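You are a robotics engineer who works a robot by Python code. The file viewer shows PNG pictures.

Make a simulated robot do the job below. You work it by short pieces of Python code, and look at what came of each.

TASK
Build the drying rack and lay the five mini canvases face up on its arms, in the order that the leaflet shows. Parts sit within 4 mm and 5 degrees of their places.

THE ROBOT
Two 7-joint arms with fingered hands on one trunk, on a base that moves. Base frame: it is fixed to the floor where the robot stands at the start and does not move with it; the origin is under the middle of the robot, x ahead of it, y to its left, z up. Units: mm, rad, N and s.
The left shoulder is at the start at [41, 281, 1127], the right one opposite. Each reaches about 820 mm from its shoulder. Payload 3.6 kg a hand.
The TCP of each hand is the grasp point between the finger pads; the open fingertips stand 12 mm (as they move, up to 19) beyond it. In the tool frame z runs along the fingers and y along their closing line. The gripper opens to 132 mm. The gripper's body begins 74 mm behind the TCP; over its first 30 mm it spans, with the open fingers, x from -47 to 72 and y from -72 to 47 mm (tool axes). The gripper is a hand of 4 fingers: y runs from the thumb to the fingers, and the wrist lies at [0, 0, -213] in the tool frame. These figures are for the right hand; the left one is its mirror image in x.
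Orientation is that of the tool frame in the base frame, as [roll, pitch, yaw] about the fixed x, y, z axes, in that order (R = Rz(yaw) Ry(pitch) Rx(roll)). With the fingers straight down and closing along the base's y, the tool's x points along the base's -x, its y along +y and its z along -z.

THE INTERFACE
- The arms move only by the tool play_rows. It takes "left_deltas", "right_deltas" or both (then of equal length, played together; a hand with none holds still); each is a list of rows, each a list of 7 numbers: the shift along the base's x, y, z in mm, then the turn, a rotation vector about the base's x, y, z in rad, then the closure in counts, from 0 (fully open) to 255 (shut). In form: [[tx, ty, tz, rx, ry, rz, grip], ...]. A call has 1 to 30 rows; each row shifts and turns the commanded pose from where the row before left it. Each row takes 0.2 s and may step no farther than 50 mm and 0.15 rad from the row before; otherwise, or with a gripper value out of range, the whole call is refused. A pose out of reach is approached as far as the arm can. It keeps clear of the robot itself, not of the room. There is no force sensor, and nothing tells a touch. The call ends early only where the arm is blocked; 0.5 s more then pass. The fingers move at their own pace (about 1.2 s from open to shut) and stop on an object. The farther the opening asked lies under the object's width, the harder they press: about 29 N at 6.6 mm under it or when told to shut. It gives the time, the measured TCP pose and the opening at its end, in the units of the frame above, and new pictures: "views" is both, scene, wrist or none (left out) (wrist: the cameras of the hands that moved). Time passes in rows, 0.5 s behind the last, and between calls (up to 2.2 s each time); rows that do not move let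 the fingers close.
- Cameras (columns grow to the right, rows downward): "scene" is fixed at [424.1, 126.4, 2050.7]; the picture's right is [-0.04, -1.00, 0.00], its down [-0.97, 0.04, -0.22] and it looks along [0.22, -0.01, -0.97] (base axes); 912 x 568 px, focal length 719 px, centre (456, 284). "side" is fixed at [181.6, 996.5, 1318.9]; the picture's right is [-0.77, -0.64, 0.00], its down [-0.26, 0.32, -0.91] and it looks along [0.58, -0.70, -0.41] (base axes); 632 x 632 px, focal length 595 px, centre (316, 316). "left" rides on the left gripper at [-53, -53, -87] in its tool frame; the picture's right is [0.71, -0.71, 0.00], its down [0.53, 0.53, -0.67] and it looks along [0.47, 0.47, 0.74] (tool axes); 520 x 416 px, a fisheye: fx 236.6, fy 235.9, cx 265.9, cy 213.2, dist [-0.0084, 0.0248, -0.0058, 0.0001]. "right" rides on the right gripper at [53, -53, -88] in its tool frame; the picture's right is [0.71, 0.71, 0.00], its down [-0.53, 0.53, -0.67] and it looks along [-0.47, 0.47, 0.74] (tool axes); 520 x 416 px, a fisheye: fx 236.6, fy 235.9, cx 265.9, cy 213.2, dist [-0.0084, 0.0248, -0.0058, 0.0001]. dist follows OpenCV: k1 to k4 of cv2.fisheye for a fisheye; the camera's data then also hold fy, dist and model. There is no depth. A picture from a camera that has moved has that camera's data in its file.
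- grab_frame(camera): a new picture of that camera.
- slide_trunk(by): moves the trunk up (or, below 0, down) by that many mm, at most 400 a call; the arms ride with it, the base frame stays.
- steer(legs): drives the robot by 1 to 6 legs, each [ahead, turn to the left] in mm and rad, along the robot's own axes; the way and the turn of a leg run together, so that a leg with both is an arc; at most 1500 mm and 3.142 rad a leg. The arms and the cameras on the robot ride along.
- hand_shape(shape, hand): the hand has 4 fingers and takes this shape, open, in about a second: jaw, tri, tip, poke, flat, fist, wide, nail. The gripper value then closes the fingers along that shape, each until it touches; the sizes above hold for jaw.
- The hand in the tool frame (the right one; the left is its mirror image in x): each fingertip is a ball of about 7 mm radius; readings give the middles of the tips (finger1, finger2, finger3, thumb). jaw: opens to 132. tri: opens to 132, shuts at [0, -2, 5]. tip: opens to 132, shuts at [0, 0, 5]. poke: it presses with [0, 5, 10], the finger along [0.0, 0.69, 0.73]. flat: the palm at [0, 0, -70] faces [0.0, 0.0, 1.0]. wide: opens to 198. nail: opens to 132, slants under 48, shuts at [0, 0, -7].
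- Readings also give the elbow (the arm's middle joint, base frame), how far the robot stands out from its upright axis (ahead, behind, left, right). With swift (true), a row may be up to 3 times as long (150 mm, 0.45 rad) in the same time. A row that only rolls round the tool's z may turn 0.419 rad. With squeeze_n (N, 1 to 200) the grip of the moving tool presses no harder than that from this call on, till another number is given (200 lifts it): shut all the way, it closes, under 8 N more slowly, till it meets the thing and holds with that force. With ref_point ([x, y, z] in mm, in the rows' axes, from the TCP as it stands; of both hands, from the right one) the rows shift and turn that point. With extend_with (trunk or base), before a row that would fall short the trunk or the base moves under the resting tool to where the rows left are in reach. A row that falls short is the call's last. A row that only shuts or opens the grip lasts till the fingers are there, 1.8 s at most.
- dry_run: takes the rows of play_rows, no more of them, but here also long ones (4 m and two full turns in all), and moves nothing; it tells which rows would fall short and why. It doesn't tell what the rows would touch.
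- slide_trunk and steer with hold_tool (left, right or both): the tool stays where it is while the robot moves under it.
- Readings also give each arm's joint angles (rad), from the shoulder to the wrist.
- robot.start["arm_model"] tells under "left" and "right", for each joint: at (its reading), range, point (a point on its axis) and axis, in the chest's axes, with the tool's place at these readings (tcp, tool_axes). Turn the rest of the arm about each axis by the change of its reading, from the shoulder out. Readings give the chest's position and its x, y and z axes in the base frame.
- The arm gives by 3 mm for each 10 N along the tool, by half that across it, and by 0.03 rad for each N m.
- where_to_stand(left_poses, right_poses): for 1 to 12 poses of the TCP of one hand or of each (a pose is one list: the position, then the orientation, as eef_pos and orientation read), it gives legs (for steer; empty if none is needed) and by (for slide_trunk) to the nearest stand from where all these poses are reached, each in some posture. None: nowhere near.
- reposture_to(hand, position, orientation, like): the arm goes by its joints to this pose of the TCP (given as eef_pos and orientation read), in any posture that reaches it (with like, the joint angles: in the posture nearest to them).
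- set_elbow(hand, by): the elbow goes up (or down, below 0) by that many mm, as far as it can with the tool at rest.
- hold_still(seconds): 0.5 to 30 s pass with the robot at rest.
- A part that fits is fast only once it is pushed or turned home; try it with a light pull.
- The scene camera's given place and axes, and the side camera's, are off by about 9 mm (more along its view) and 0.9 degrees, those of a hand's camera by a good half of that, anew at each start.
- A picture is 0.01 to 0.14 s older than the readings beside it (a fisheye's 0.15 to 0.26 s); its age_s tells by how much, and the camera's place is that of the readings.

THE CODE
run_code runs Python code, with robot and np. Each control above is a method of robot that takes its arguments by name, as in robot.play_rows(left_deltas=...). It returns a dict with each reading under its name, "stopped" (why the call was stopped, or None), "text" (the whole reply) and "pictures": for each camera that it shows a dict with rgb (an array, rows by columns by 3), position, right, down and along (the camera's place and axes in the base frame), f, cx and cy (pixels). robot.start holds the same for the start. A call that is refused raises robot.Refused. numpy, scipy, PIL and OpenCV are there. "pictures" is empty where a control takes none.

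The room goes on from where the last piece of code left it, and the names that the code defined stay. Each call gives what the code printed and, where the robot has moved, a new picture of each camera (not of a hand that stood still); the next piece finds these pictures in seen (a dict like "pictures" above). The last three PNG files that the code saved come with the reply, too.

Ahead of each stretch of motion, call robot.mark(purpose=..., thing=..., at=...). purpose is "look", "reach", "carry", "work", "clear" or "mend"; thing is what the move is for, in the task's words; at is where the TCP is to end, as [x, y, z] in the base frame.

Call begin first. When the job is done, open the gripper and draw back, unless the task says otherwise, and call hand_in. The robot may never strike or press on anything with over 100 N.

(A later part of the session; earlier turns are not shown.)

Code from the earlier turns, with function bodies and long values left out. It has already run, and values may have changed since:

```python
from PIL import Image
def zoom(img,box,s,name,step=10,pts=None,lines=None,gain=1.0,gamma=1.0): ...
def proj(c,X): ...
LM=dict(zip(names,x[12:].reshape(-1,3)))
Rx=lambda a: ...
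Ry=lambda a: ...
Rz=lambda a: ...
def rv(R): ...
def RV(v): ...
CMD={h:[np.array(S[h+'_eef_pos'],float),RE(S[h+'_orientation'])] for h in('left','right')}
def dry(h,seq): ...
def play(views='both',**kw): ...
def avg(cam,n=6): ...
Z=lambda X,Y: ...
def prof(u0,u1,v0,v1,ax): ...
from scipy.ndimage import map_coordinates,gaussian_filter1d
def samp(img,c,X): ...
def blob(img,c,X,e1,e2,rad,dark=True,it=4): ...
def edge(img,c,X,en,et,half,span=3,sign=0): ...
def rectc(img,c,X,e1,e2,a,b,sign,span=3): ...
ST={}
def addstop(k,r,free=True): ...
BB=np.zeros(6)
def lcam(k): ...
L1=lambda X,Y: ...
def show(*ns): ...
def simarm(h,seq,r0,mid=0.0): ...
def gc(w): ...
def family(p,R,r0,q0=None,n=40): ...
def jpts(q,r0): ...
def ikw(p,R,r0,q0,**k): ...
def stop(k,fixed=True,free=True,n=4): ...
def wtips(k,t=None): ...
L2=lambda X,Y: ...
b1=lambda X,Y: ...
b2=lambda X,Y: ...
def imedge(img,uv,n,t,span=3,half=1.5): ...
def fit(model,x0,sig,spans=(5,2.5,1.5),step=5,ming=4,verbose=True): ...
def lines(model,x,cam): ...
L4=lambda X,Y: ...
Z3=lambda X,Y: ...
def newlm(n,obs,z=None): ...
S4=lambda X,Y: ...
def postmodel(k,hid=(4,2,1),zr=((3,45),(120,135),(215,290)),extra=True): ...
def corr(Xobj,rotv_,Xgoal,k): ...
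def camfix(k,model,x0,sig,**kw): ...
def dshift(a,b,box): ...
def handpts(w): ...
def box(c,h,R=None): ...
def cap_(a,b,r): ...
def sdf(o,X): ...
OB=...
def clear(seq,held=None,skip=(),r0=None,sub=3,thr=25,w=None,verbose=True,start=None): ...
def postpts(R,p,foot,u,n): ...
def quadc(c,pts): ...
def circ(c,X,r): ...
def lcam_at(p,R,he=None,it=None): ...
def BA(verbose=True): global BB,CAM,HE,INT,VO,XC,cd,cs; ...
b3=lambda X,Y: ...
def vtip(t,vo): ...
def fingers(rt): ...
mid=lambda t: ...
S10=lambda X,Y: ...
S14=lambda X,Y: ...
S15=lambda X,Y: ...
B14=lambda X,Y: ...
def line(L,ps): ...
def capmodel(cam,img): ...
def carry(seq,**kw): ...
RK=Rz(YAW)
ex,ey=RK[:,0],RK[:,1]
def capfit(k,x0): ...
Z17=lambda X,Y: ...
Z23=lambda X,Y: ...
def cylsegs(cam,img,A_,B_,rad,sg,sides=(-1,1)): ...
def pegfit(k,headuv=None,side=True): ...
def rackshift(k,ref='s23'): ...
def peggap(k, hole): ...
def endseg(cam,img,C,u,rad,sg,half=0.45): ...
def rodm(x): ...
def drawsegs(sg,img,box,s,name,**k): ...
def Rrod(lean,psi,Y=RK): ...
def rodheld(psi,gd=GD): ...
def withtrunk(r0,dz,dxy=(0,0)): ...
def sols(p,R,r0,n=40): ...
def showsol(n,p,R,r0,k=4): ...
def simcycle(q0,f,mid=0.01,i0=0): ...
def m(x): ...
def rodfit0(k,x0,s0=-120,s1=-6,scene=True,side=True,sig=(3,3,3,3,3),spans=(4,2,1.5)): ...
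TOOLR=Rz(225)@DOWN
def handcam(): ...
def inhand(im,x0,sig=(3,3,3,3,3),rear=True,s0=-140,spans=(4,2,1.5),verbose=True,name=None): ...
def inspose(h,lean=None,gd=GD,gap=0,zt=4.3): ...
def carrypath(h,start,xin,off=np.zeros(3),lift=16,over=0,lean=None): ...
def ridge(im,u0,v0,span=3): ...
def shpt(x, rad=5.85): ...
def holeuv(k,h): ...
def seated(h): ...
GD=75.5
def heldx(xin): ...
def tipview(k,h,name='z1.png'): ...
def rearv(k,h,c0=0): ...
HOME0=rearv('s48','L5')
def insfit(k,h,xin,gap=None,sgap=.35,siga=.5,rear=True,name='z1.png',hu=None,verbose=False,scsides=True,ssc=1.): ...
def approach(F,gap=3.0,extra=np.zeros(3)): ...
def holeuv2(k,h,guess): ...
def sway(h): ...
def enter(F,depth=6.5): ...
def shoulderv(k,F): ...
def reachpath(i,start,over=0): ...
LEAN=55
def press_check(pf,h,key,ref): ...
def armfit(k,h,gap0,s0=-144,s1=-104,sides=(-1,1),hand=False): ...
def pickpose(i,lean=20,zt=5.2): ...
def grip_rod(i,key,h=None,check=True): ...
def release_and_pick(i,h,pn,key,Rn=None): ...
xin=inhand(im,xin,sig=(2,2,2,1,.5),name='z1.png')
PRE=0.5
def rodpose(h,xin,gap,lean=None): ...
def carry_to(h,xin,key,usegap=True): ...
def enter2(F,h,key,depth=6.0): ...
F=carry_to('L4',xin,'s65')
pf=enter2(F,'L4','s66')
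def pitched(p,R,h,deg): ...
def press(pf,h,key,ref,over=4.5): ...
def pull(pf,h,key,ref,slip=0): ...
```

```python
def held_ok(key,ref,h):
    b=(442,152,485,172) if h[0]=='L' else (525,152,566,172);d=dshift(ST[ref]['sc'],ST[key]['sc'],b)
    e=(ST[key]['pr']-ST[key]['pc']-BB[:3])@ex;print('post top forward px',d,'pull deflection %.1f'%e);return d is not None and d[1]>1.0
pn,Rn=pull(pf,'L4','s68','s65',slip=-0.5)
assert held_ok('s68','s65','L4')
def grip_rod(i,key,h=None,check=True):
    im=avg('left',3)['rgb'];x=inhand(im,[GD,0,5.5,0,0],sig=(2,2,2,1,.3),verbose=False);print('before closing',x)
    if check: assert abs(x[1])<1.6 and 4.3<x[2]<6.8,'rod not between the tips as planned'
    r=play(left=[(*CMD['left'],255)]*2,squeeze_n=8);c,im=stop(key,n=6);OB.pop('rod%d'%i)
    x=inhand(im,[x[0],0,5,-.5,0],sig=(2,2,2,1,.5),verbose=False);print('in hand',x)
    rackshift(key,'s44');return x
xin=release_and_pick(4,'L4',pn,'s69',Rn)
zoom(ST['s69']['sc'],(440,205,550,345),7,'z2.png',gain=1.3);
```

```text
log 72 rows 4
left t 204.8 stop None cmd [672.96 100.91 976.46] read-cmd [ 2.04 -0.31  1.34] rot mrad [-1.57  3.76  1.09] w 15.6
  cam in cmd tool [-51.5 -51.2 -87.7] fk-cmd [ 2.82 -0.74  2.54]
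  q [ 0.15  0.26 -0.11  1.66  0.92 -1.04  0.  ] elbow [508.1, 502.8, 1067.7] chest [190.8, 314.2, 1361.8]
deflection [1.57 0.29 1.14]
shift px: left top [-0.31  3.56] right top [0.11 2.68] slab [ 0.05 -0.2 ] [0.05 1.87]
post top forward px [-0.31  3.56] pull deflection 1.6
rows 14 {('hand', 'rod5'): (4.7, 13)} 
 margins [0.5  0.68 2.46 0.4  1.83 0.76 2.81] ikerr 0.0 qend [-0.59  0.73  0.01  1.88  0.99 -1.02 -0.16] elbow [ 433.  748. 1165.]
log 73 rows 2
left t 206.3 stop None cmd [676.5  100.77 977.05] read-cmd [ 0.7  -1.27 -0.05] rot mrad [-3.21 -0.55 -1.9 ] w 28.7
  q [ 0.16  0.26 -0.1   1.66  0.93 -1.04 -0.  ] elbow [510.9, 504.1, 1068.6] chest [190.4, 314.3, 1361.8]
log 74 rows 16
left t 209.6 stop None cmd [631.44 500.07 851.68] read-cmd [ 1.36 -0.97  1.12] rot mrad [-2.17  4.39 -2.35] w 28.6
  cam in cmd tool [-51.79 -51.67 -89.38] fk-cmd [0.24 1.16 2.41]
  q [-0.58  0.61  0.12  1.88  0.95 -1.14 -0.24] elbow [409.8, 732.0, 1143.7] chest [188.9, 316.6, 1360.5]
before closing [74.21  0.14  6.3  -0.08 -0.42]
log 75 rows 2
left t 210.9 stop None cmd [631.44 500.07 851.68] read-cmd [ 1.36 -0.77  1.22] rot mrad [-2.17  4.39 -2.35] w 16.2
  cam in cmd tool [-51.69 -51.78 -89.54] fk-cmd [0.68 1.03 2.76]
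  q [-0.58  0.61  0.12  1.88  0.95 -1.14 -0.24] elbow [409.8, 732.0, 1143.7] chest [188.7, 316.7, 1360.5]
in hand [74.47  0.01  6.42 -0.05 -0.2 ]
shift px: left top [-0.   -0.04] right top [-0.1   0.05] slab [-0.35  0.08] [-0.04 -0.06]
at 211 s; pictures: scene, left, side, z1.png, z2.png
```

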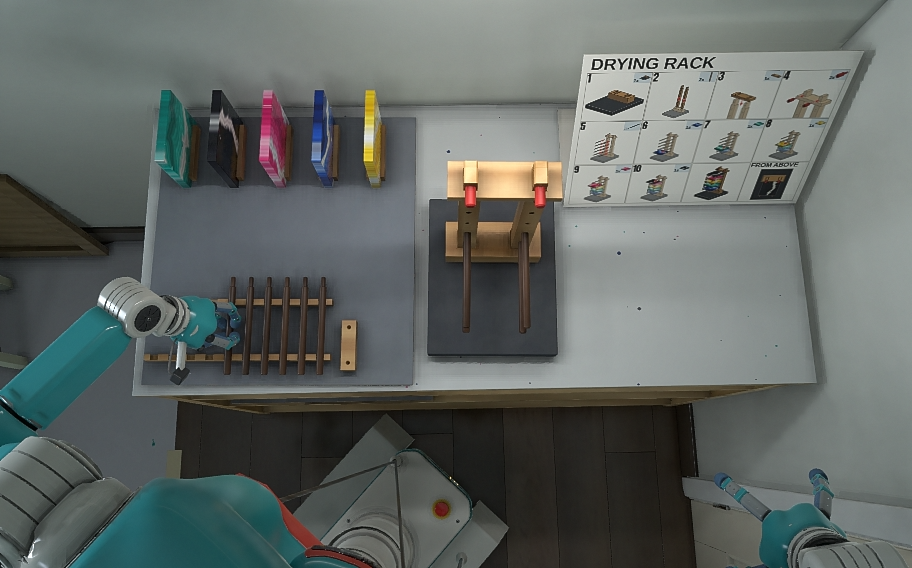

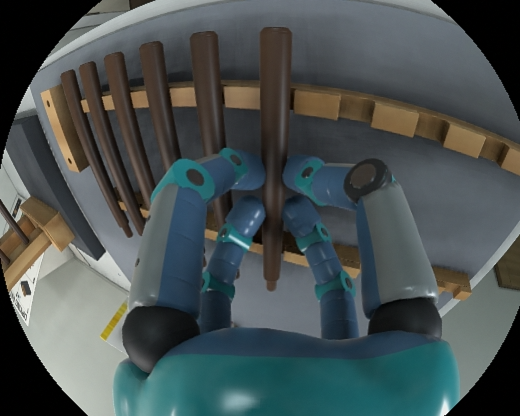

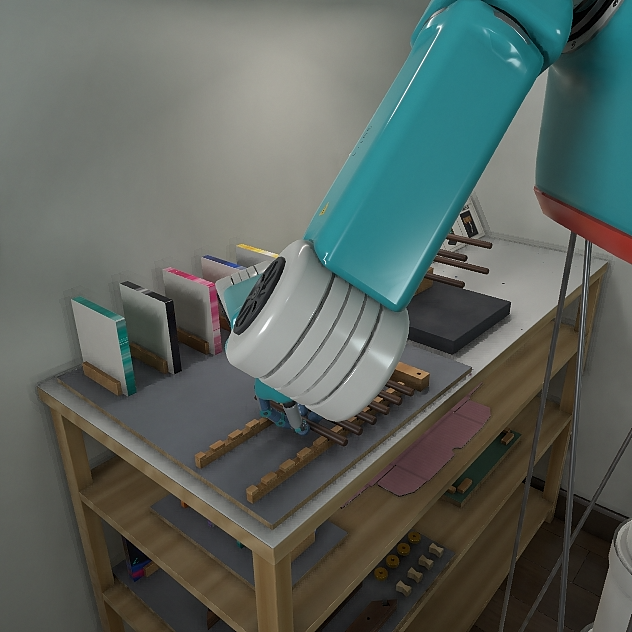

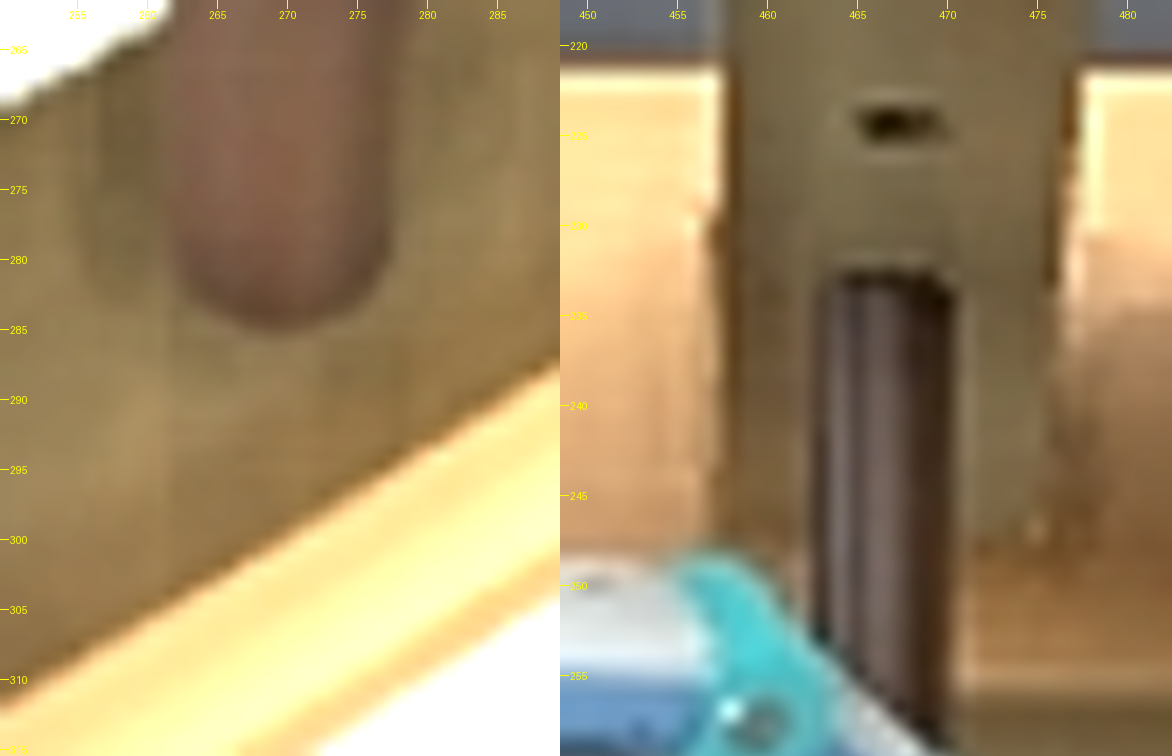

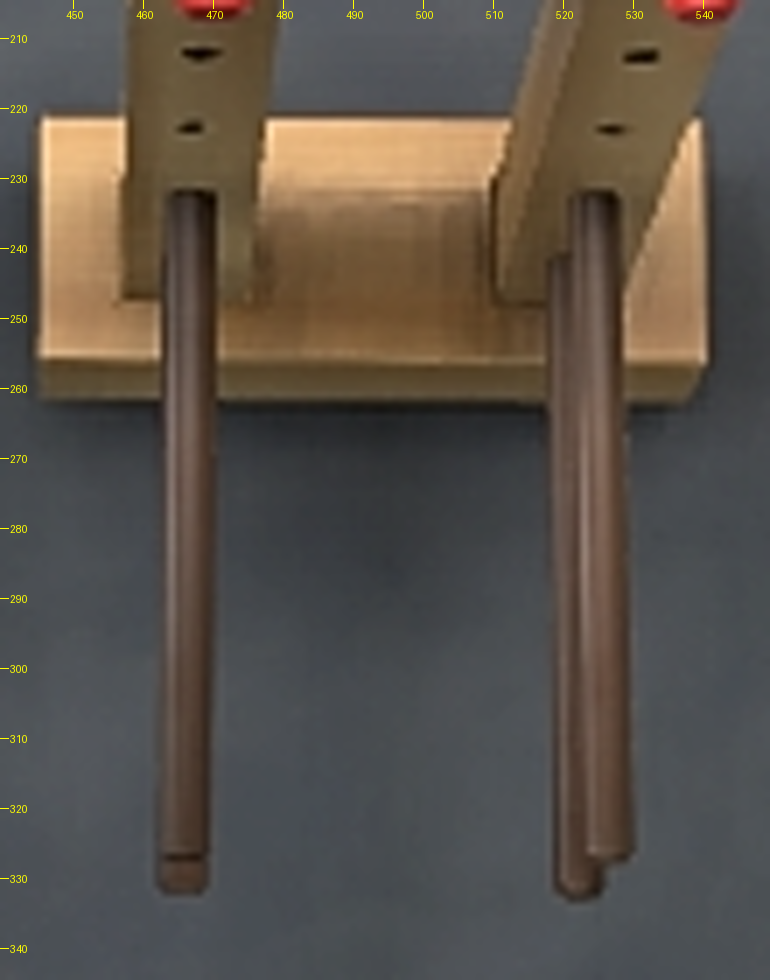

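```python
F=carry_to('R3',xin,'s70')
```

```text
rows 16 {('hand', 'rod5'): (8.2, 0), ('held', 'rod5'): (20.1, 0), ('held', 'postL'): (21.2, 12), ('held', 'postR'): (16.3, 14), ('arm', 'cap'): (49.1, 15), ('arm', 'pegL'): (57.2, 14)} 
 margins [0.55 0.64 2.24 0.39 1.78 0.81 2.65] ikerr 0.0 qend [ 0.37  0.25 -0.32  1.64  0.76 -1.    0.35] elbow [ 544.  449. 1089.]
log 76 rows 16
left t 214.6 stop None cmd [ 641.2    12.59 1029.61] read-cmd [ 2.2  -0.29  1.69] rot mrad [-2.93  3.35 -1.65] w 15.4
  cam in cmd tool [-51.61 -50.87 -88.46] fk-cmd [ 2.43 -0.79  2.5 ]
  q [ 0.34  0.14 -0.2   1.65  0.71 -1.09  0.24] elbow [519.9, 434.4, 1079.3] chest [189.6, 314.2, 1359.9]
gap 30.810000000000002 tip gap 12.810000000000002
hole uv [271.75 294.92] sh v 281.79 in hand [75.21  0.09  6.56  0.17  0.05] dp [0.45 0.55 0.73] dH [ 0.03  0.39 -0.07] 
tip-hole (rack axes) [-14.     0.17   0.88] in hand axes [-14.01  -0.51   0.53] rod yaw,pitch deg [-0.05  0.81]
hole uv [271.75 294.92] sh v 281.79 in hand [75.21  0.09  6.55  0.17  0.06] dp [1.01 0.33 0.57] dH [-0.02  0.42 -0.06] 
tip-hole (rack axes) [-13.39  -0.09   0.68] in hand axes [-13.39  -0.49   0.2 ] rod yaw,pitch deg [-0.08  0.84]
at 215 s; pictures: scene, left, side, z2.png, z1.png
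```

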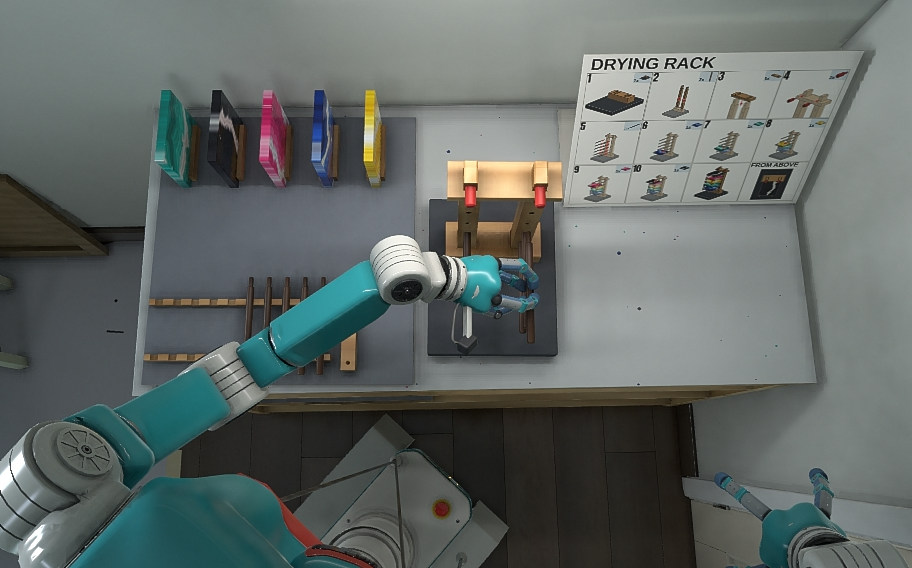

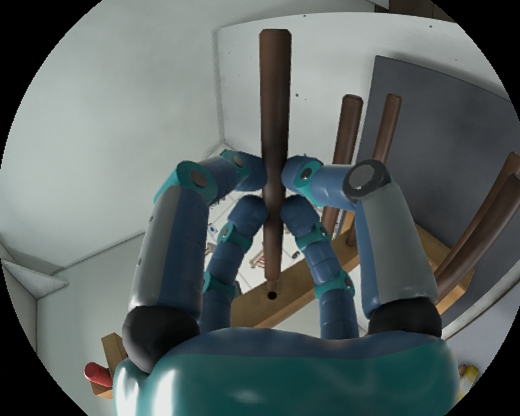

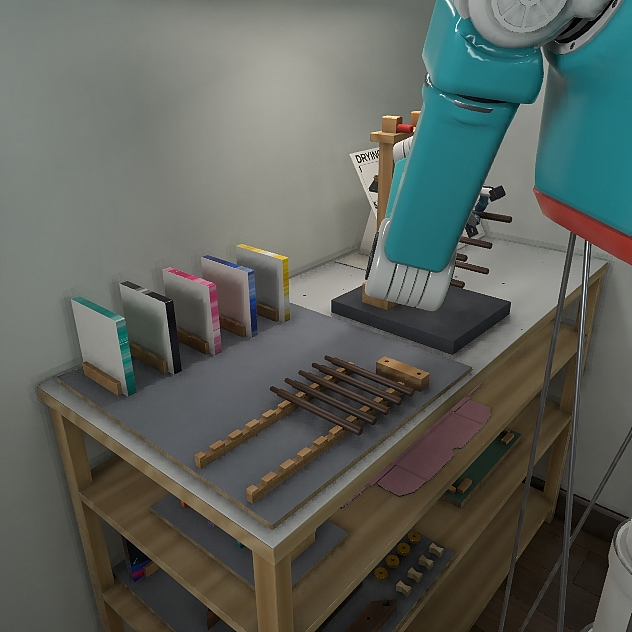

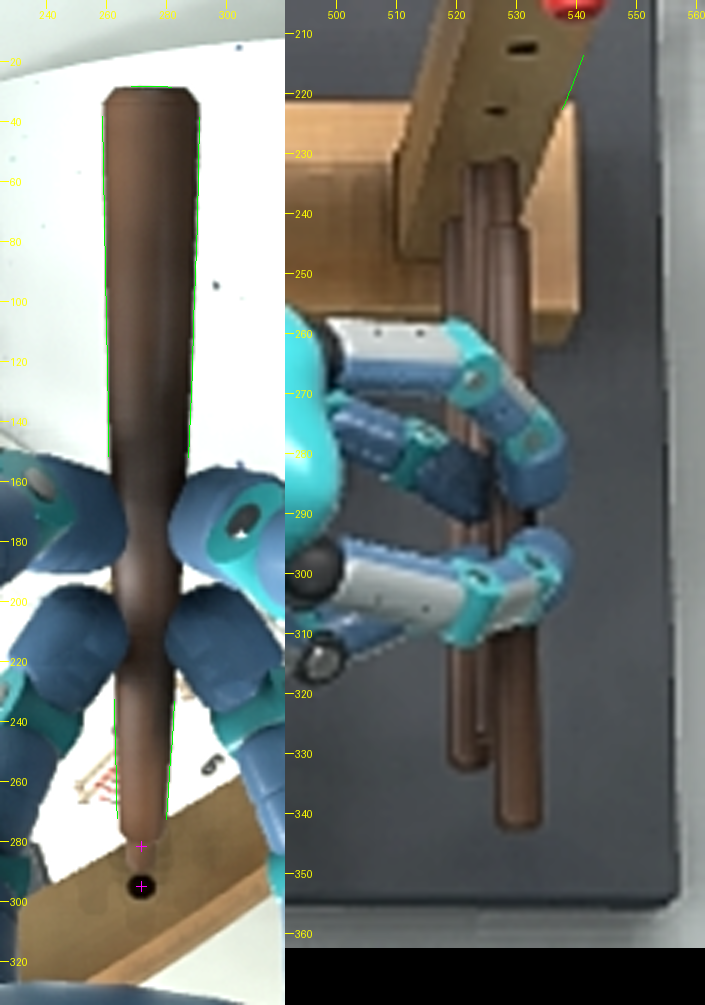

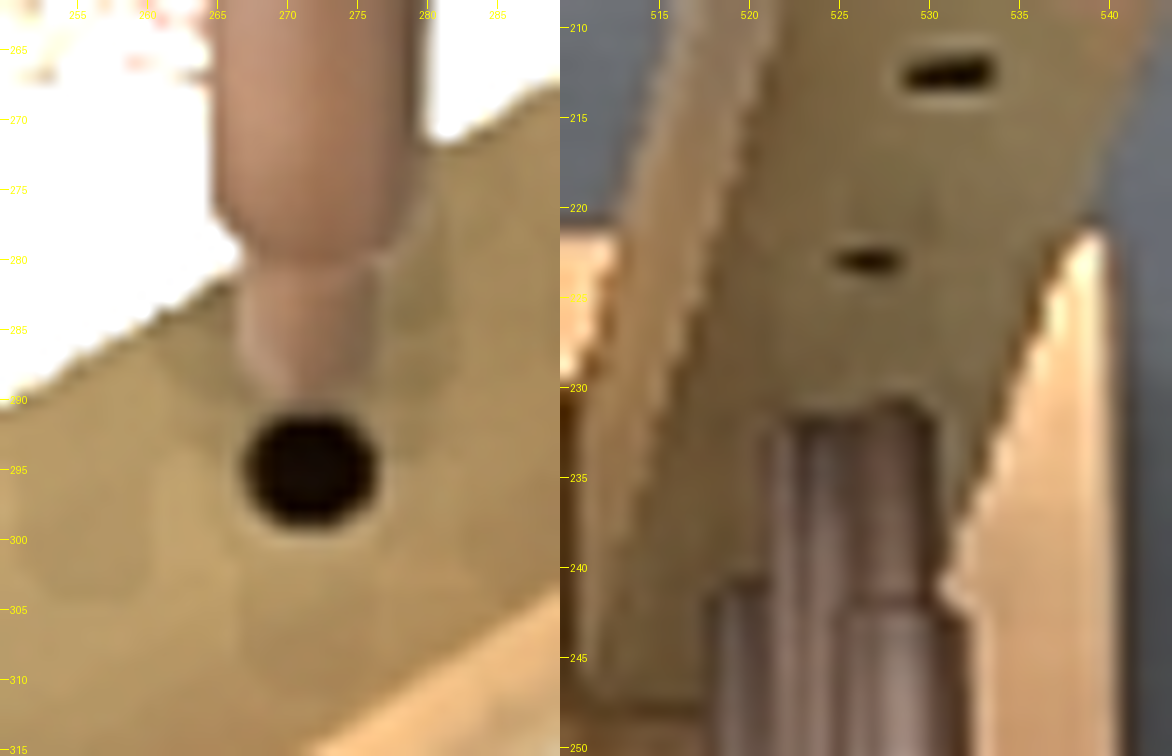

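```python
def shoutline(im,x):
    hc=handcam();uv=proj(hc,shpt(x));a=im.astype(float)
    # centre column from the body's flanks just behind the shoulder
    us=np.arange(-13,13.01,.2);g=0
    for dv in(-11,-10,-9,-8):
        P=np.array([map_coordinates(a[...,ch],[np.full_like(us,uv[1]+dv),uv[0]+us],order=1) for ch in range(3)]);g=g+np.linalg.norm(np.gradient(gaussian_filter1d(P,2,axis=1),axis=1),axis=0)
    def pk(t,g,m):
        i=np.argmax(np.where(m,g,0));w=np.clip(g-0.5*g[i],0,None)*(np.abs(t-t[i])<1.3);return (t*w).sum()/w.sum(),g[i]*5
    l,_=pk(us,g,(us<-6)&(us>-10.5));r,_=pk(us,g,(us>6)&(us<10.5));out=[]
    vs=np.arange(-8,3.01,.2)
    for e,sg in((l,1),(r,-1)):
        g=0
        for du in(1.6,2.0,2.4):
            P=np.array([map_coordinates(a[...,ch],[uv[1]+vs,np.full_like(vs,uv[0]+e+sg*du)],order=1) for ch in range(3)]);g=g+np.linalg.norm(np.gradient(gaussian_filter1d(P,2,axis=1),axis=1),axis=0)/3
        v,s=pk(vs,g,(vs>-6.5)&(vs<1.5));out.append((round(v,2),round(s)))
    return out,round(r-l,2),round(uv[1],2)
for kp,kc in(('s50','s51'),('s50','s52'),('s55','s56'),('s64','s65'),('s69','s70')):
    xp=inhand(ST[kp]['img'],[75,0,5,0,0],sig=(2,2,2,1,.5),verbose=False)
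    print(kp,shoutline(ST[kp]['img'],xp),kc,shoutline(ST[kc]['img'],xp),'ridges',ridge(ST[kp]['img'],*proj(handcam(),shpt(xp))).round(2),ridge(ST[kc]['img'],*proj(handcam(),shpt(xp))).round(2))
Image.fromarray(np.concatenate([np.array(zoom(ST[k]['img'],(256,272,286,304),10,None,step=5,gain=1.8)) for k in('s55','s56','s69','s70')],1)).save('z1.png')
Image.fromarray(np.concatenate([np.array(zoom(ST[k]['img'],(256,272,286,304),10,None,step=5,gain=1.8)) for k in('s50','s51','s64','s65')],1)).save('z2.png')
```

```text
s50 ([(np.float64(-2.33), 32), (np.float64(-2.39), 29)], np.float64(16.69), np.float64(284.81)) s51 ([(np.float64(-0.22), 71), (np.float64(-1.89), 7)], np.float64(17.63), np.float64(284.81)) ridges 285.22 285.23
s50 ([(np.float64(-2.33), 32), (np.float64(-2.39), 29)], np.float64(16.69), np.float64(284.81)) s52 ([(np.float64(-1.14), 4), (np.float64(-2.66), 8)], np.float64(17.62), np.float64(284.81)) ridges 285.22 285.0
s55 ([(np.float64(-2.53), 30), (np.float64(-2.55), 29)], np.float64(16.55), np.float64(282.38)) s56 ([(np.float64(0.24), 63), (np.float64(-1.78), 12)], np.float64(16.25), np.float64(282.38)) ridges 282.04 282.93
s64 ([(np.float64(-2.19), 38), (np.float64(-2.06), 33)], np.float64(16.39), np.float64(285.98)) s65 ([(np.float64(0.54), 70), (np.float64(-3.33), 10)], np.float64(16.32), np.float64(285.98)) ridges 286.28 286.09
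s69 ([(np.float64(-2.67), 39), (np.float64(-2.34), 42)], np.float64(16.29), np.float64(281.82)) s70 ([(np.float64(-1.03), 93), (np.float64(-3.39), 7)], np.float64(16.29), np.float64(281.82)) ridges 281.93 282.09
at 215 s; pictures: z1.png, z2.png
```

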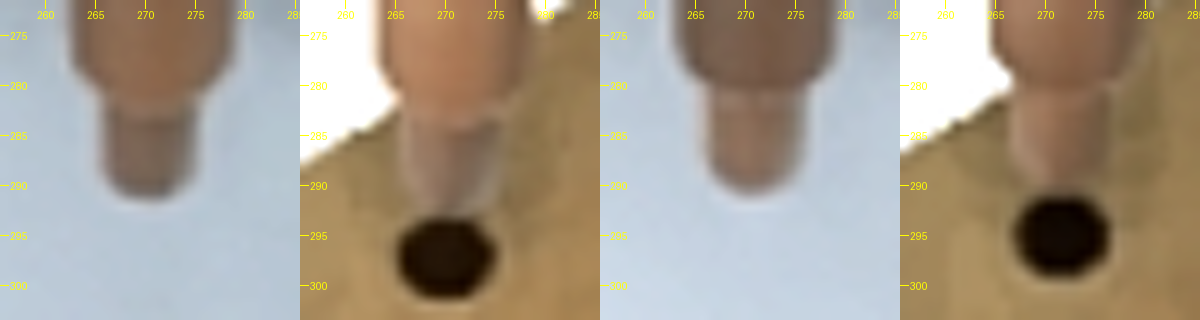

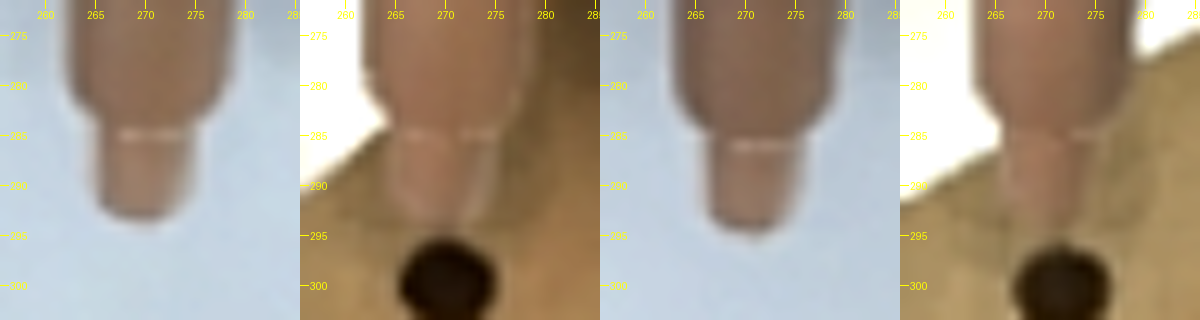

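```python
F['tip']=F['tip']+0.3*CMD['left'][1][:,2]
pf=enter2(F,'R3','s71')
```

```text
log 77 rows 7
left t 216.5 stop None cmd [ 662.25   12.13 1029.11] read-cmd [-1.25 -1.63  1.79] rot mrad [-1.24  5.37 -4.42] w 15.7
  cam in cmd tool [-55.85 -52.44 -87.95] fk-cmd [-3.23 -0.52  2.66]
  q [ 0.37  0.17 -0.18  1.59  0.76 -1.08  0.21] elbow [527.9, 429.2, 1083.2] chest [187.9, 314.4, 1360.8]
deflection [-1.66 -1.16  1.59] commanded depth 7.657844567552115
shift px: left top [-0.23 -1.24] right top [-0.23 -4.39] slab [ 0.01 -0.06] [-0.02 -0.41]
at 217 s; pictures: scene, left, side, z1.png
```

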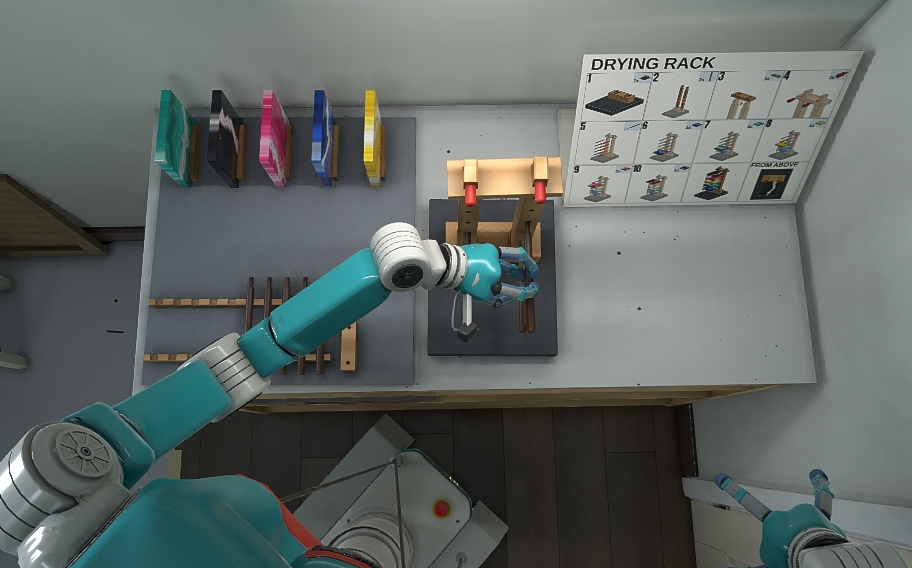

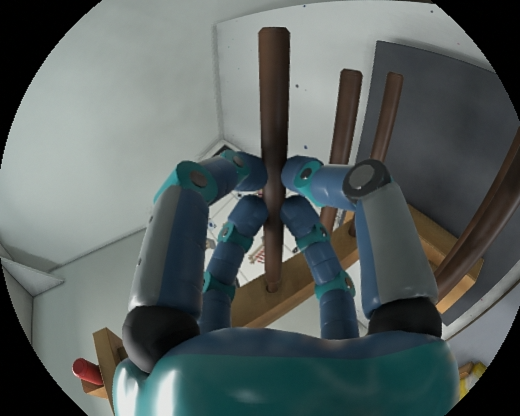

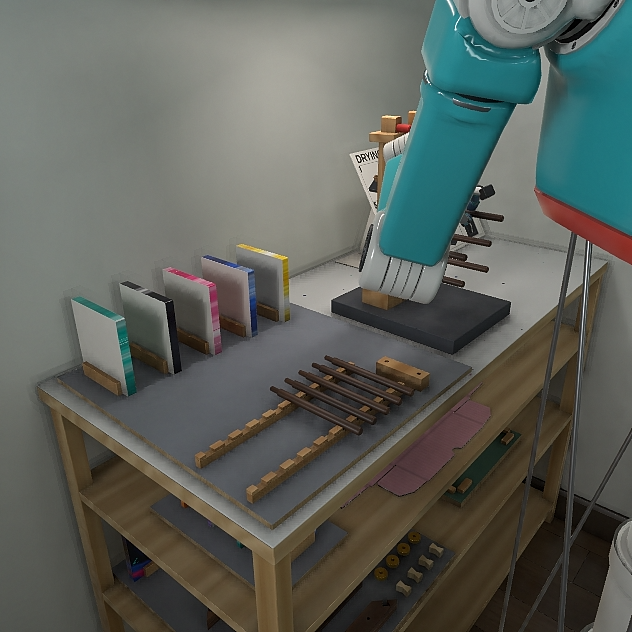

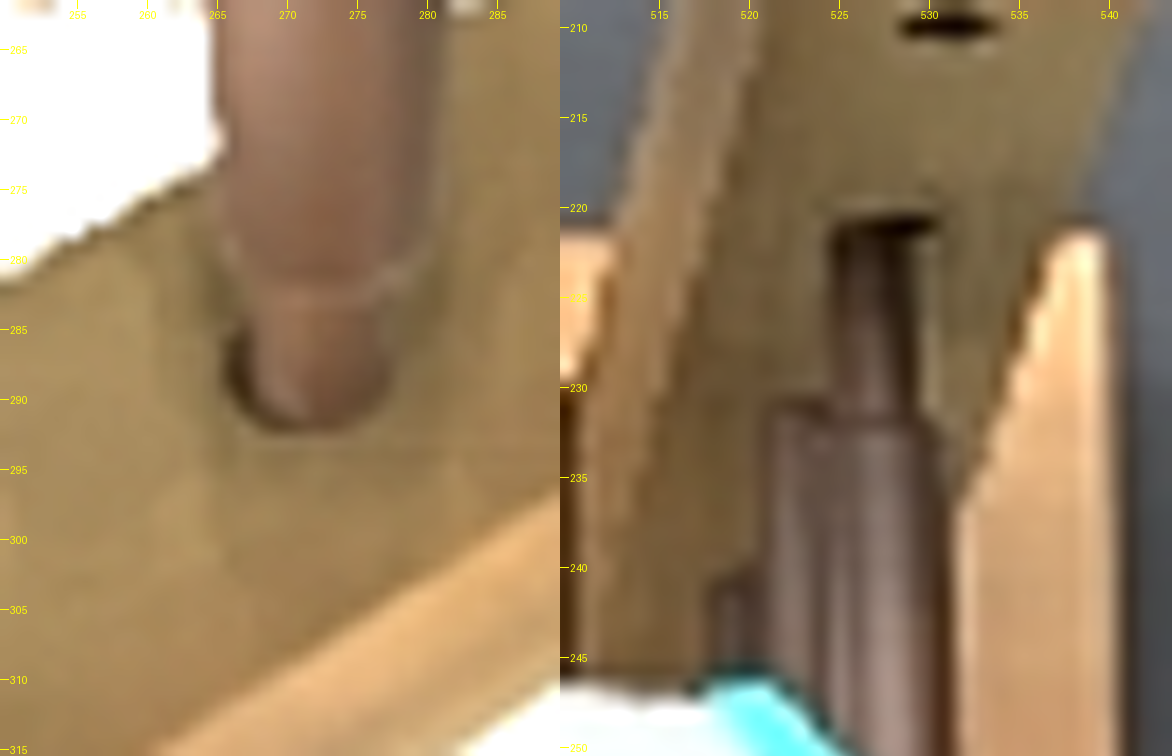

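```python
R1=CMD['left'][1].copy();Rh=R1@TOOLR.T
pf=pf-1.2*Rh[:,1]-0.4*Rh[:,2]
robot.mark(purpose='mend',thing='arm (dark rod)',at=list(map(float,pf+18*ex)))
p0=CMD['left'][0].copy()
seq=[(p0-4*ex,R1,255),(pf+0.5*ex,R1,255),(pf+0.5*ex,R1,255),(pf+0.5*ex,R1,255)]
r=carry(seq);stop('s72',free=False,n=10);k='s72'
print('deflection',(ST[k]['pr']-ST[k]['pc']-BB[:3])@RK);rackshift(k,'s70');tipview(k,'R3')
```

```text
log 78 rows 4
left t 217.8 stop None cmd [ 655.06   11.38 1029.86] read-cmd [2.14 0.32 1.04] rot mrad [-2.68  4.61  0.76] w 15.8
  cam in cmd tool [-52.6  -50.82 -88.71] fk-cmd [1.46 0.14 3.  ]
  q [ 0.37  0.16 -0.19  1.61  0.74 -1.08  0.22] elbow [526.8, 430.2, 1085.0] chest [189.6, 315.0, 1360.7]
deflection [1.64 0.91 0.83]
shift px: left top [0.03 0.08] right top [-0.27 -1.05] slab [ 0.01 -0.05] [-0.01 -0.16]
at 218 s; pictures: scene, left, side, z1.png
```

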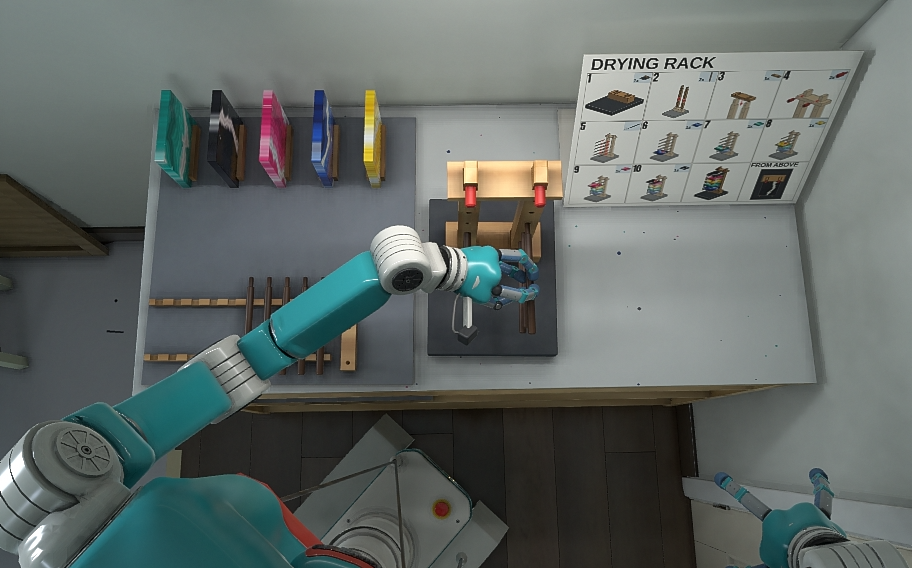

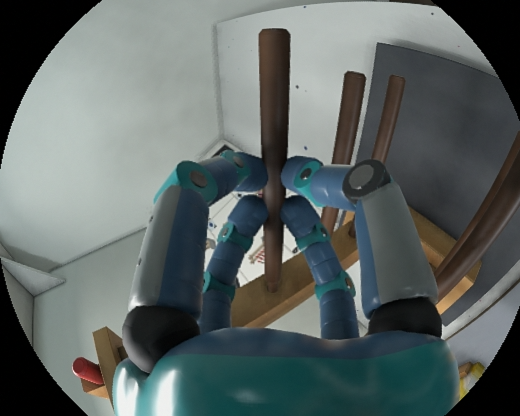

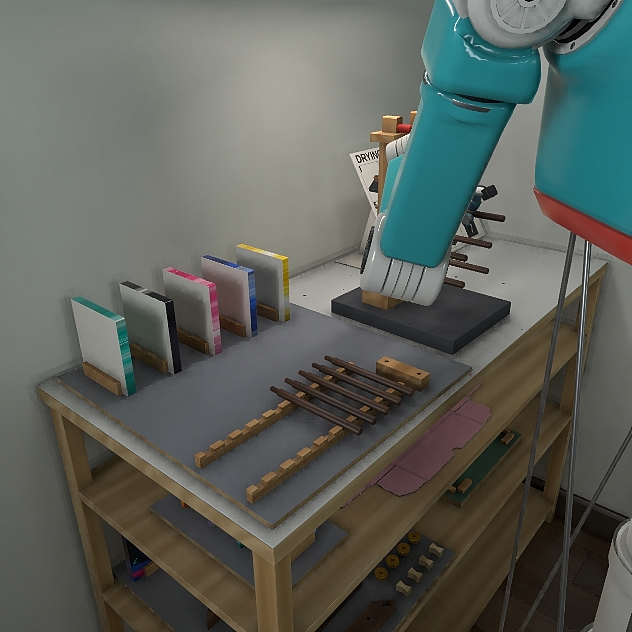

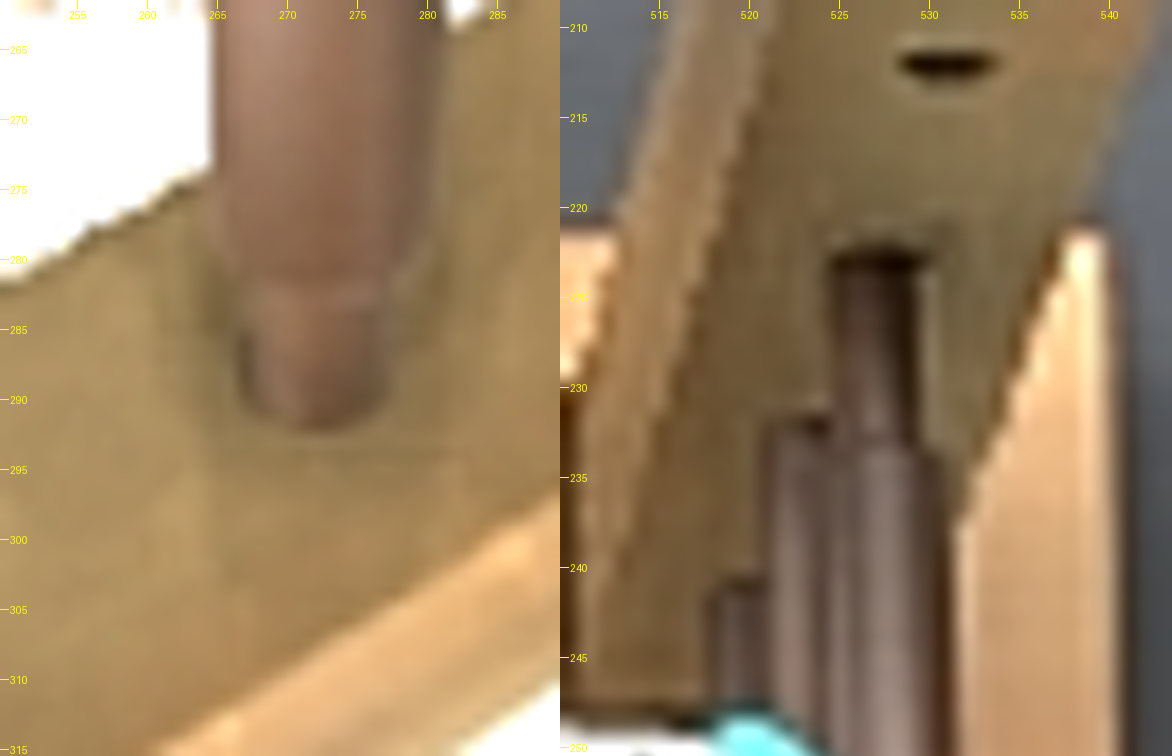

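```python
pf=pf-0.7*Rh[:,1]
robot.mark(purpose='work',thing='arm (dark rod)',at=list(map(float,pf+18*ex)))
seq=[(pf+s*ex,R1,255) for s in(0.5,2.5,5,7.5,7.5)]
r=carry(seq);stop('s73',free=False,n=10);k='s73'
print('deflection',(ST[k]['pr']-ST[k]['pc']-BB[:3])@RK);rackshift(k,'s70');tipview(k,'R3');print(armfit(k,'R3',11,sides=(1,)),armfit(k,'R5',-1,sides=(-1,)))
```

```text
log 79 rows 5
left t 219.3 stop None cmd [ 662.05   10.71 1030.43] read-cmd [ 1.65 -0.31  1.37] rot mrad [-0.32  3.59 -1.41] w 15.8
  cam in cmd tool [-51.71 -50.63 -89.82] fk-cmd [1.16 0.89 2.78]
  q [ 0.38  0.17 -0.18  1.59  0.76 -1.08  0.21] elbow [529.1, 432.2, 1085.4] chest [189.5, 315.1, 1360.7]
deflection [1.18 0.26 1.16]
shift px: left top [-0.12 -0.54] right top [-0.18 -3.51] slab [ 0.02 -0.08] [ 0.02 -0.32]
[0.9  1.14] [0.64 0.31]
at 219 s; pictures: scene, left, side, z1.png
```

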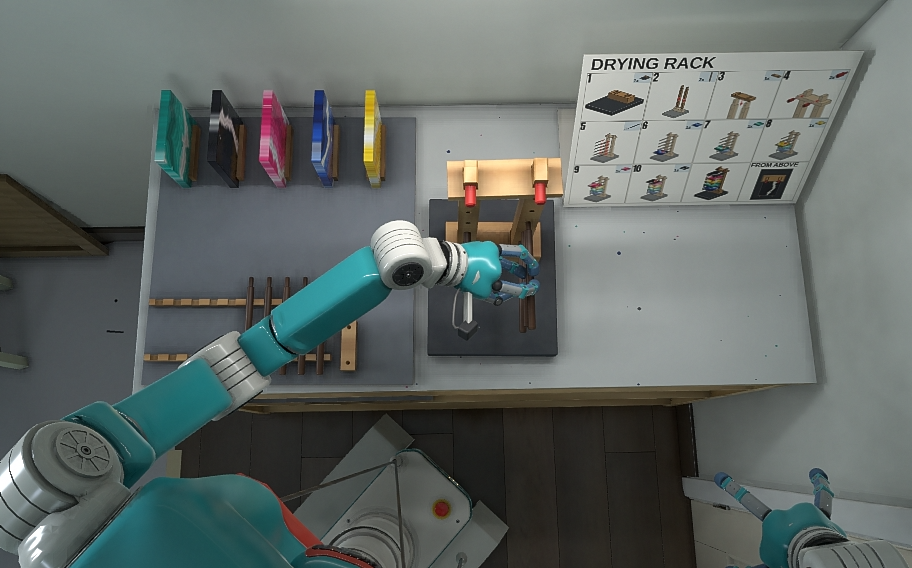

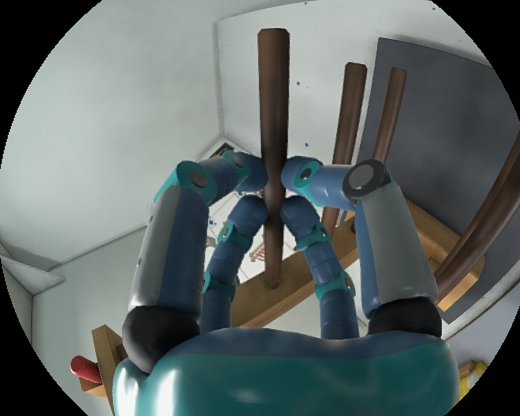

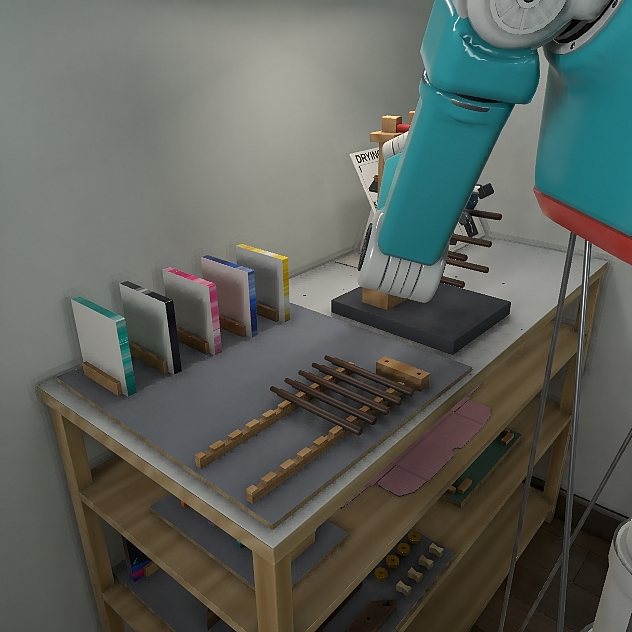

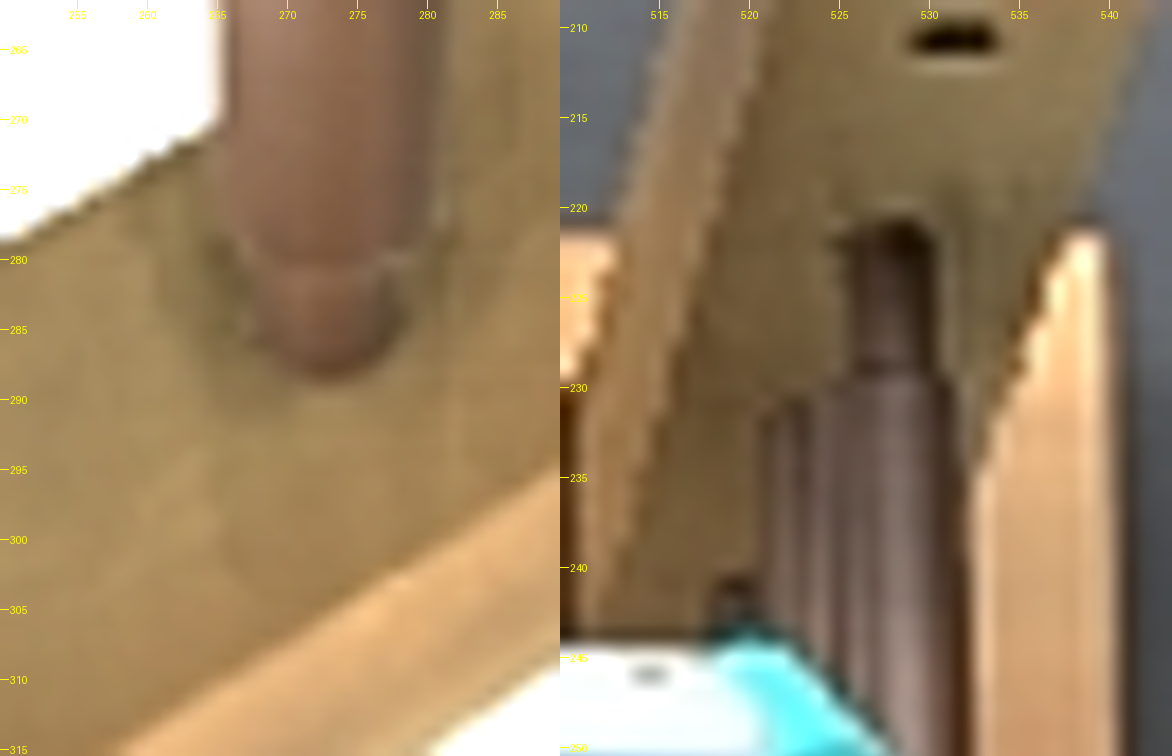

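```python
def pitched(p,R,h,deg,yaw=0):
    dR=RK@Rz(yaw)@Ry(deg)@RK.T;H=LM[h];return H+dR@(p-H),dR@R
def press(pf,h,key,ref,over=4.5,dp=0.3,dy=0):
    p0,R0=CMD['left'][0].copy(),CMD['left'][1].copy();s0=(p0-pf)@ex;s1=18+sway(h)+over
    n=int(np.ceil((s1-2-s0)/4.2));ss=list(np.linspace(s0,s1-2,n+1)[1:])+[s1,s1]
    carry([(*pitched(pf+s*ex,R0,h,dp*min(1,(i+1)/2),dy*min(1,(i+1)/2)),255) for i,s in enumerate(ss)])
    c,im=stop(key,free=False,n=8);press.base=pitched(pf+18*ex,R0,h,dp-0.8,dy)   # seated, post upright
    print('deflection',(ST[key]['pr']-ST[key]['pc']-BB[:3])@RK);rackshift(key,ref);tipview(key,h)
    x=inhand(im,F['x'][:5],sig=(2,.5,.4,.5,.3),verbose=False);print('axial slip',(x[0]-F['x'][0]).round(2));return x[0]-F['x'][0]
def pull(h,key,ref,slip=0):
    p0,R0=CMD['left'][0].copy(),CMD['left'][1].copy();pb,Rb=press.base
    p1,R1=pitched(pb-(slip+2.0+0.75*sway(h))*ex,Rb,h,-0.4);m=int(np.ceil(np.linalg.norm(p1-p0)/4))
    seq=[(p0+(p1-p0)*t,RV(t*rv(R1@R0.T))@R0,255) for t in np.linspace(0,1,m+1)[1:]];carry(seq+seq[-1:])
    c,im=stop(key,free=False,n=8)
    print('deflection',(ST[key]['pr']-ST[key]['pc']-BB[:3])@RK);rackshift(key,ref);tipview(key,h)
    return pb+(0.3-slip)*ex,Rb
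slip=press(pf,'R3','s74','s70',dp=0,dy=-0.5)
```

```text
log 80 rows 6
left t 221.0 stop None cmd [ 679.47   10.67 1030.43] read-cmd [-1.97  0.53  2.17] rot mrad [-0.28  3.6  -3.69] w 15.0
  cam in cmd tool [-55.24 -52.99 -89.61] fk-cmd [-2.09 -0.01  3.34]
  q [ 0.41  0.19 -0.16  1.53  0.81 -1.08  0.17] elbow [542.2, 426.6, 1093.3] chest [188.8, 314.9, 1361.4]
deflection [-2.47  0.97  1.96]
shift px: left top [ 0.08 -1.66] right top [-0.   -4.71] slab [ 0.02 -0.1 ] [ 0.02 -0.08]
axial slip -1.25
at 221 s; pictures: scene, left, side, z1.png
```

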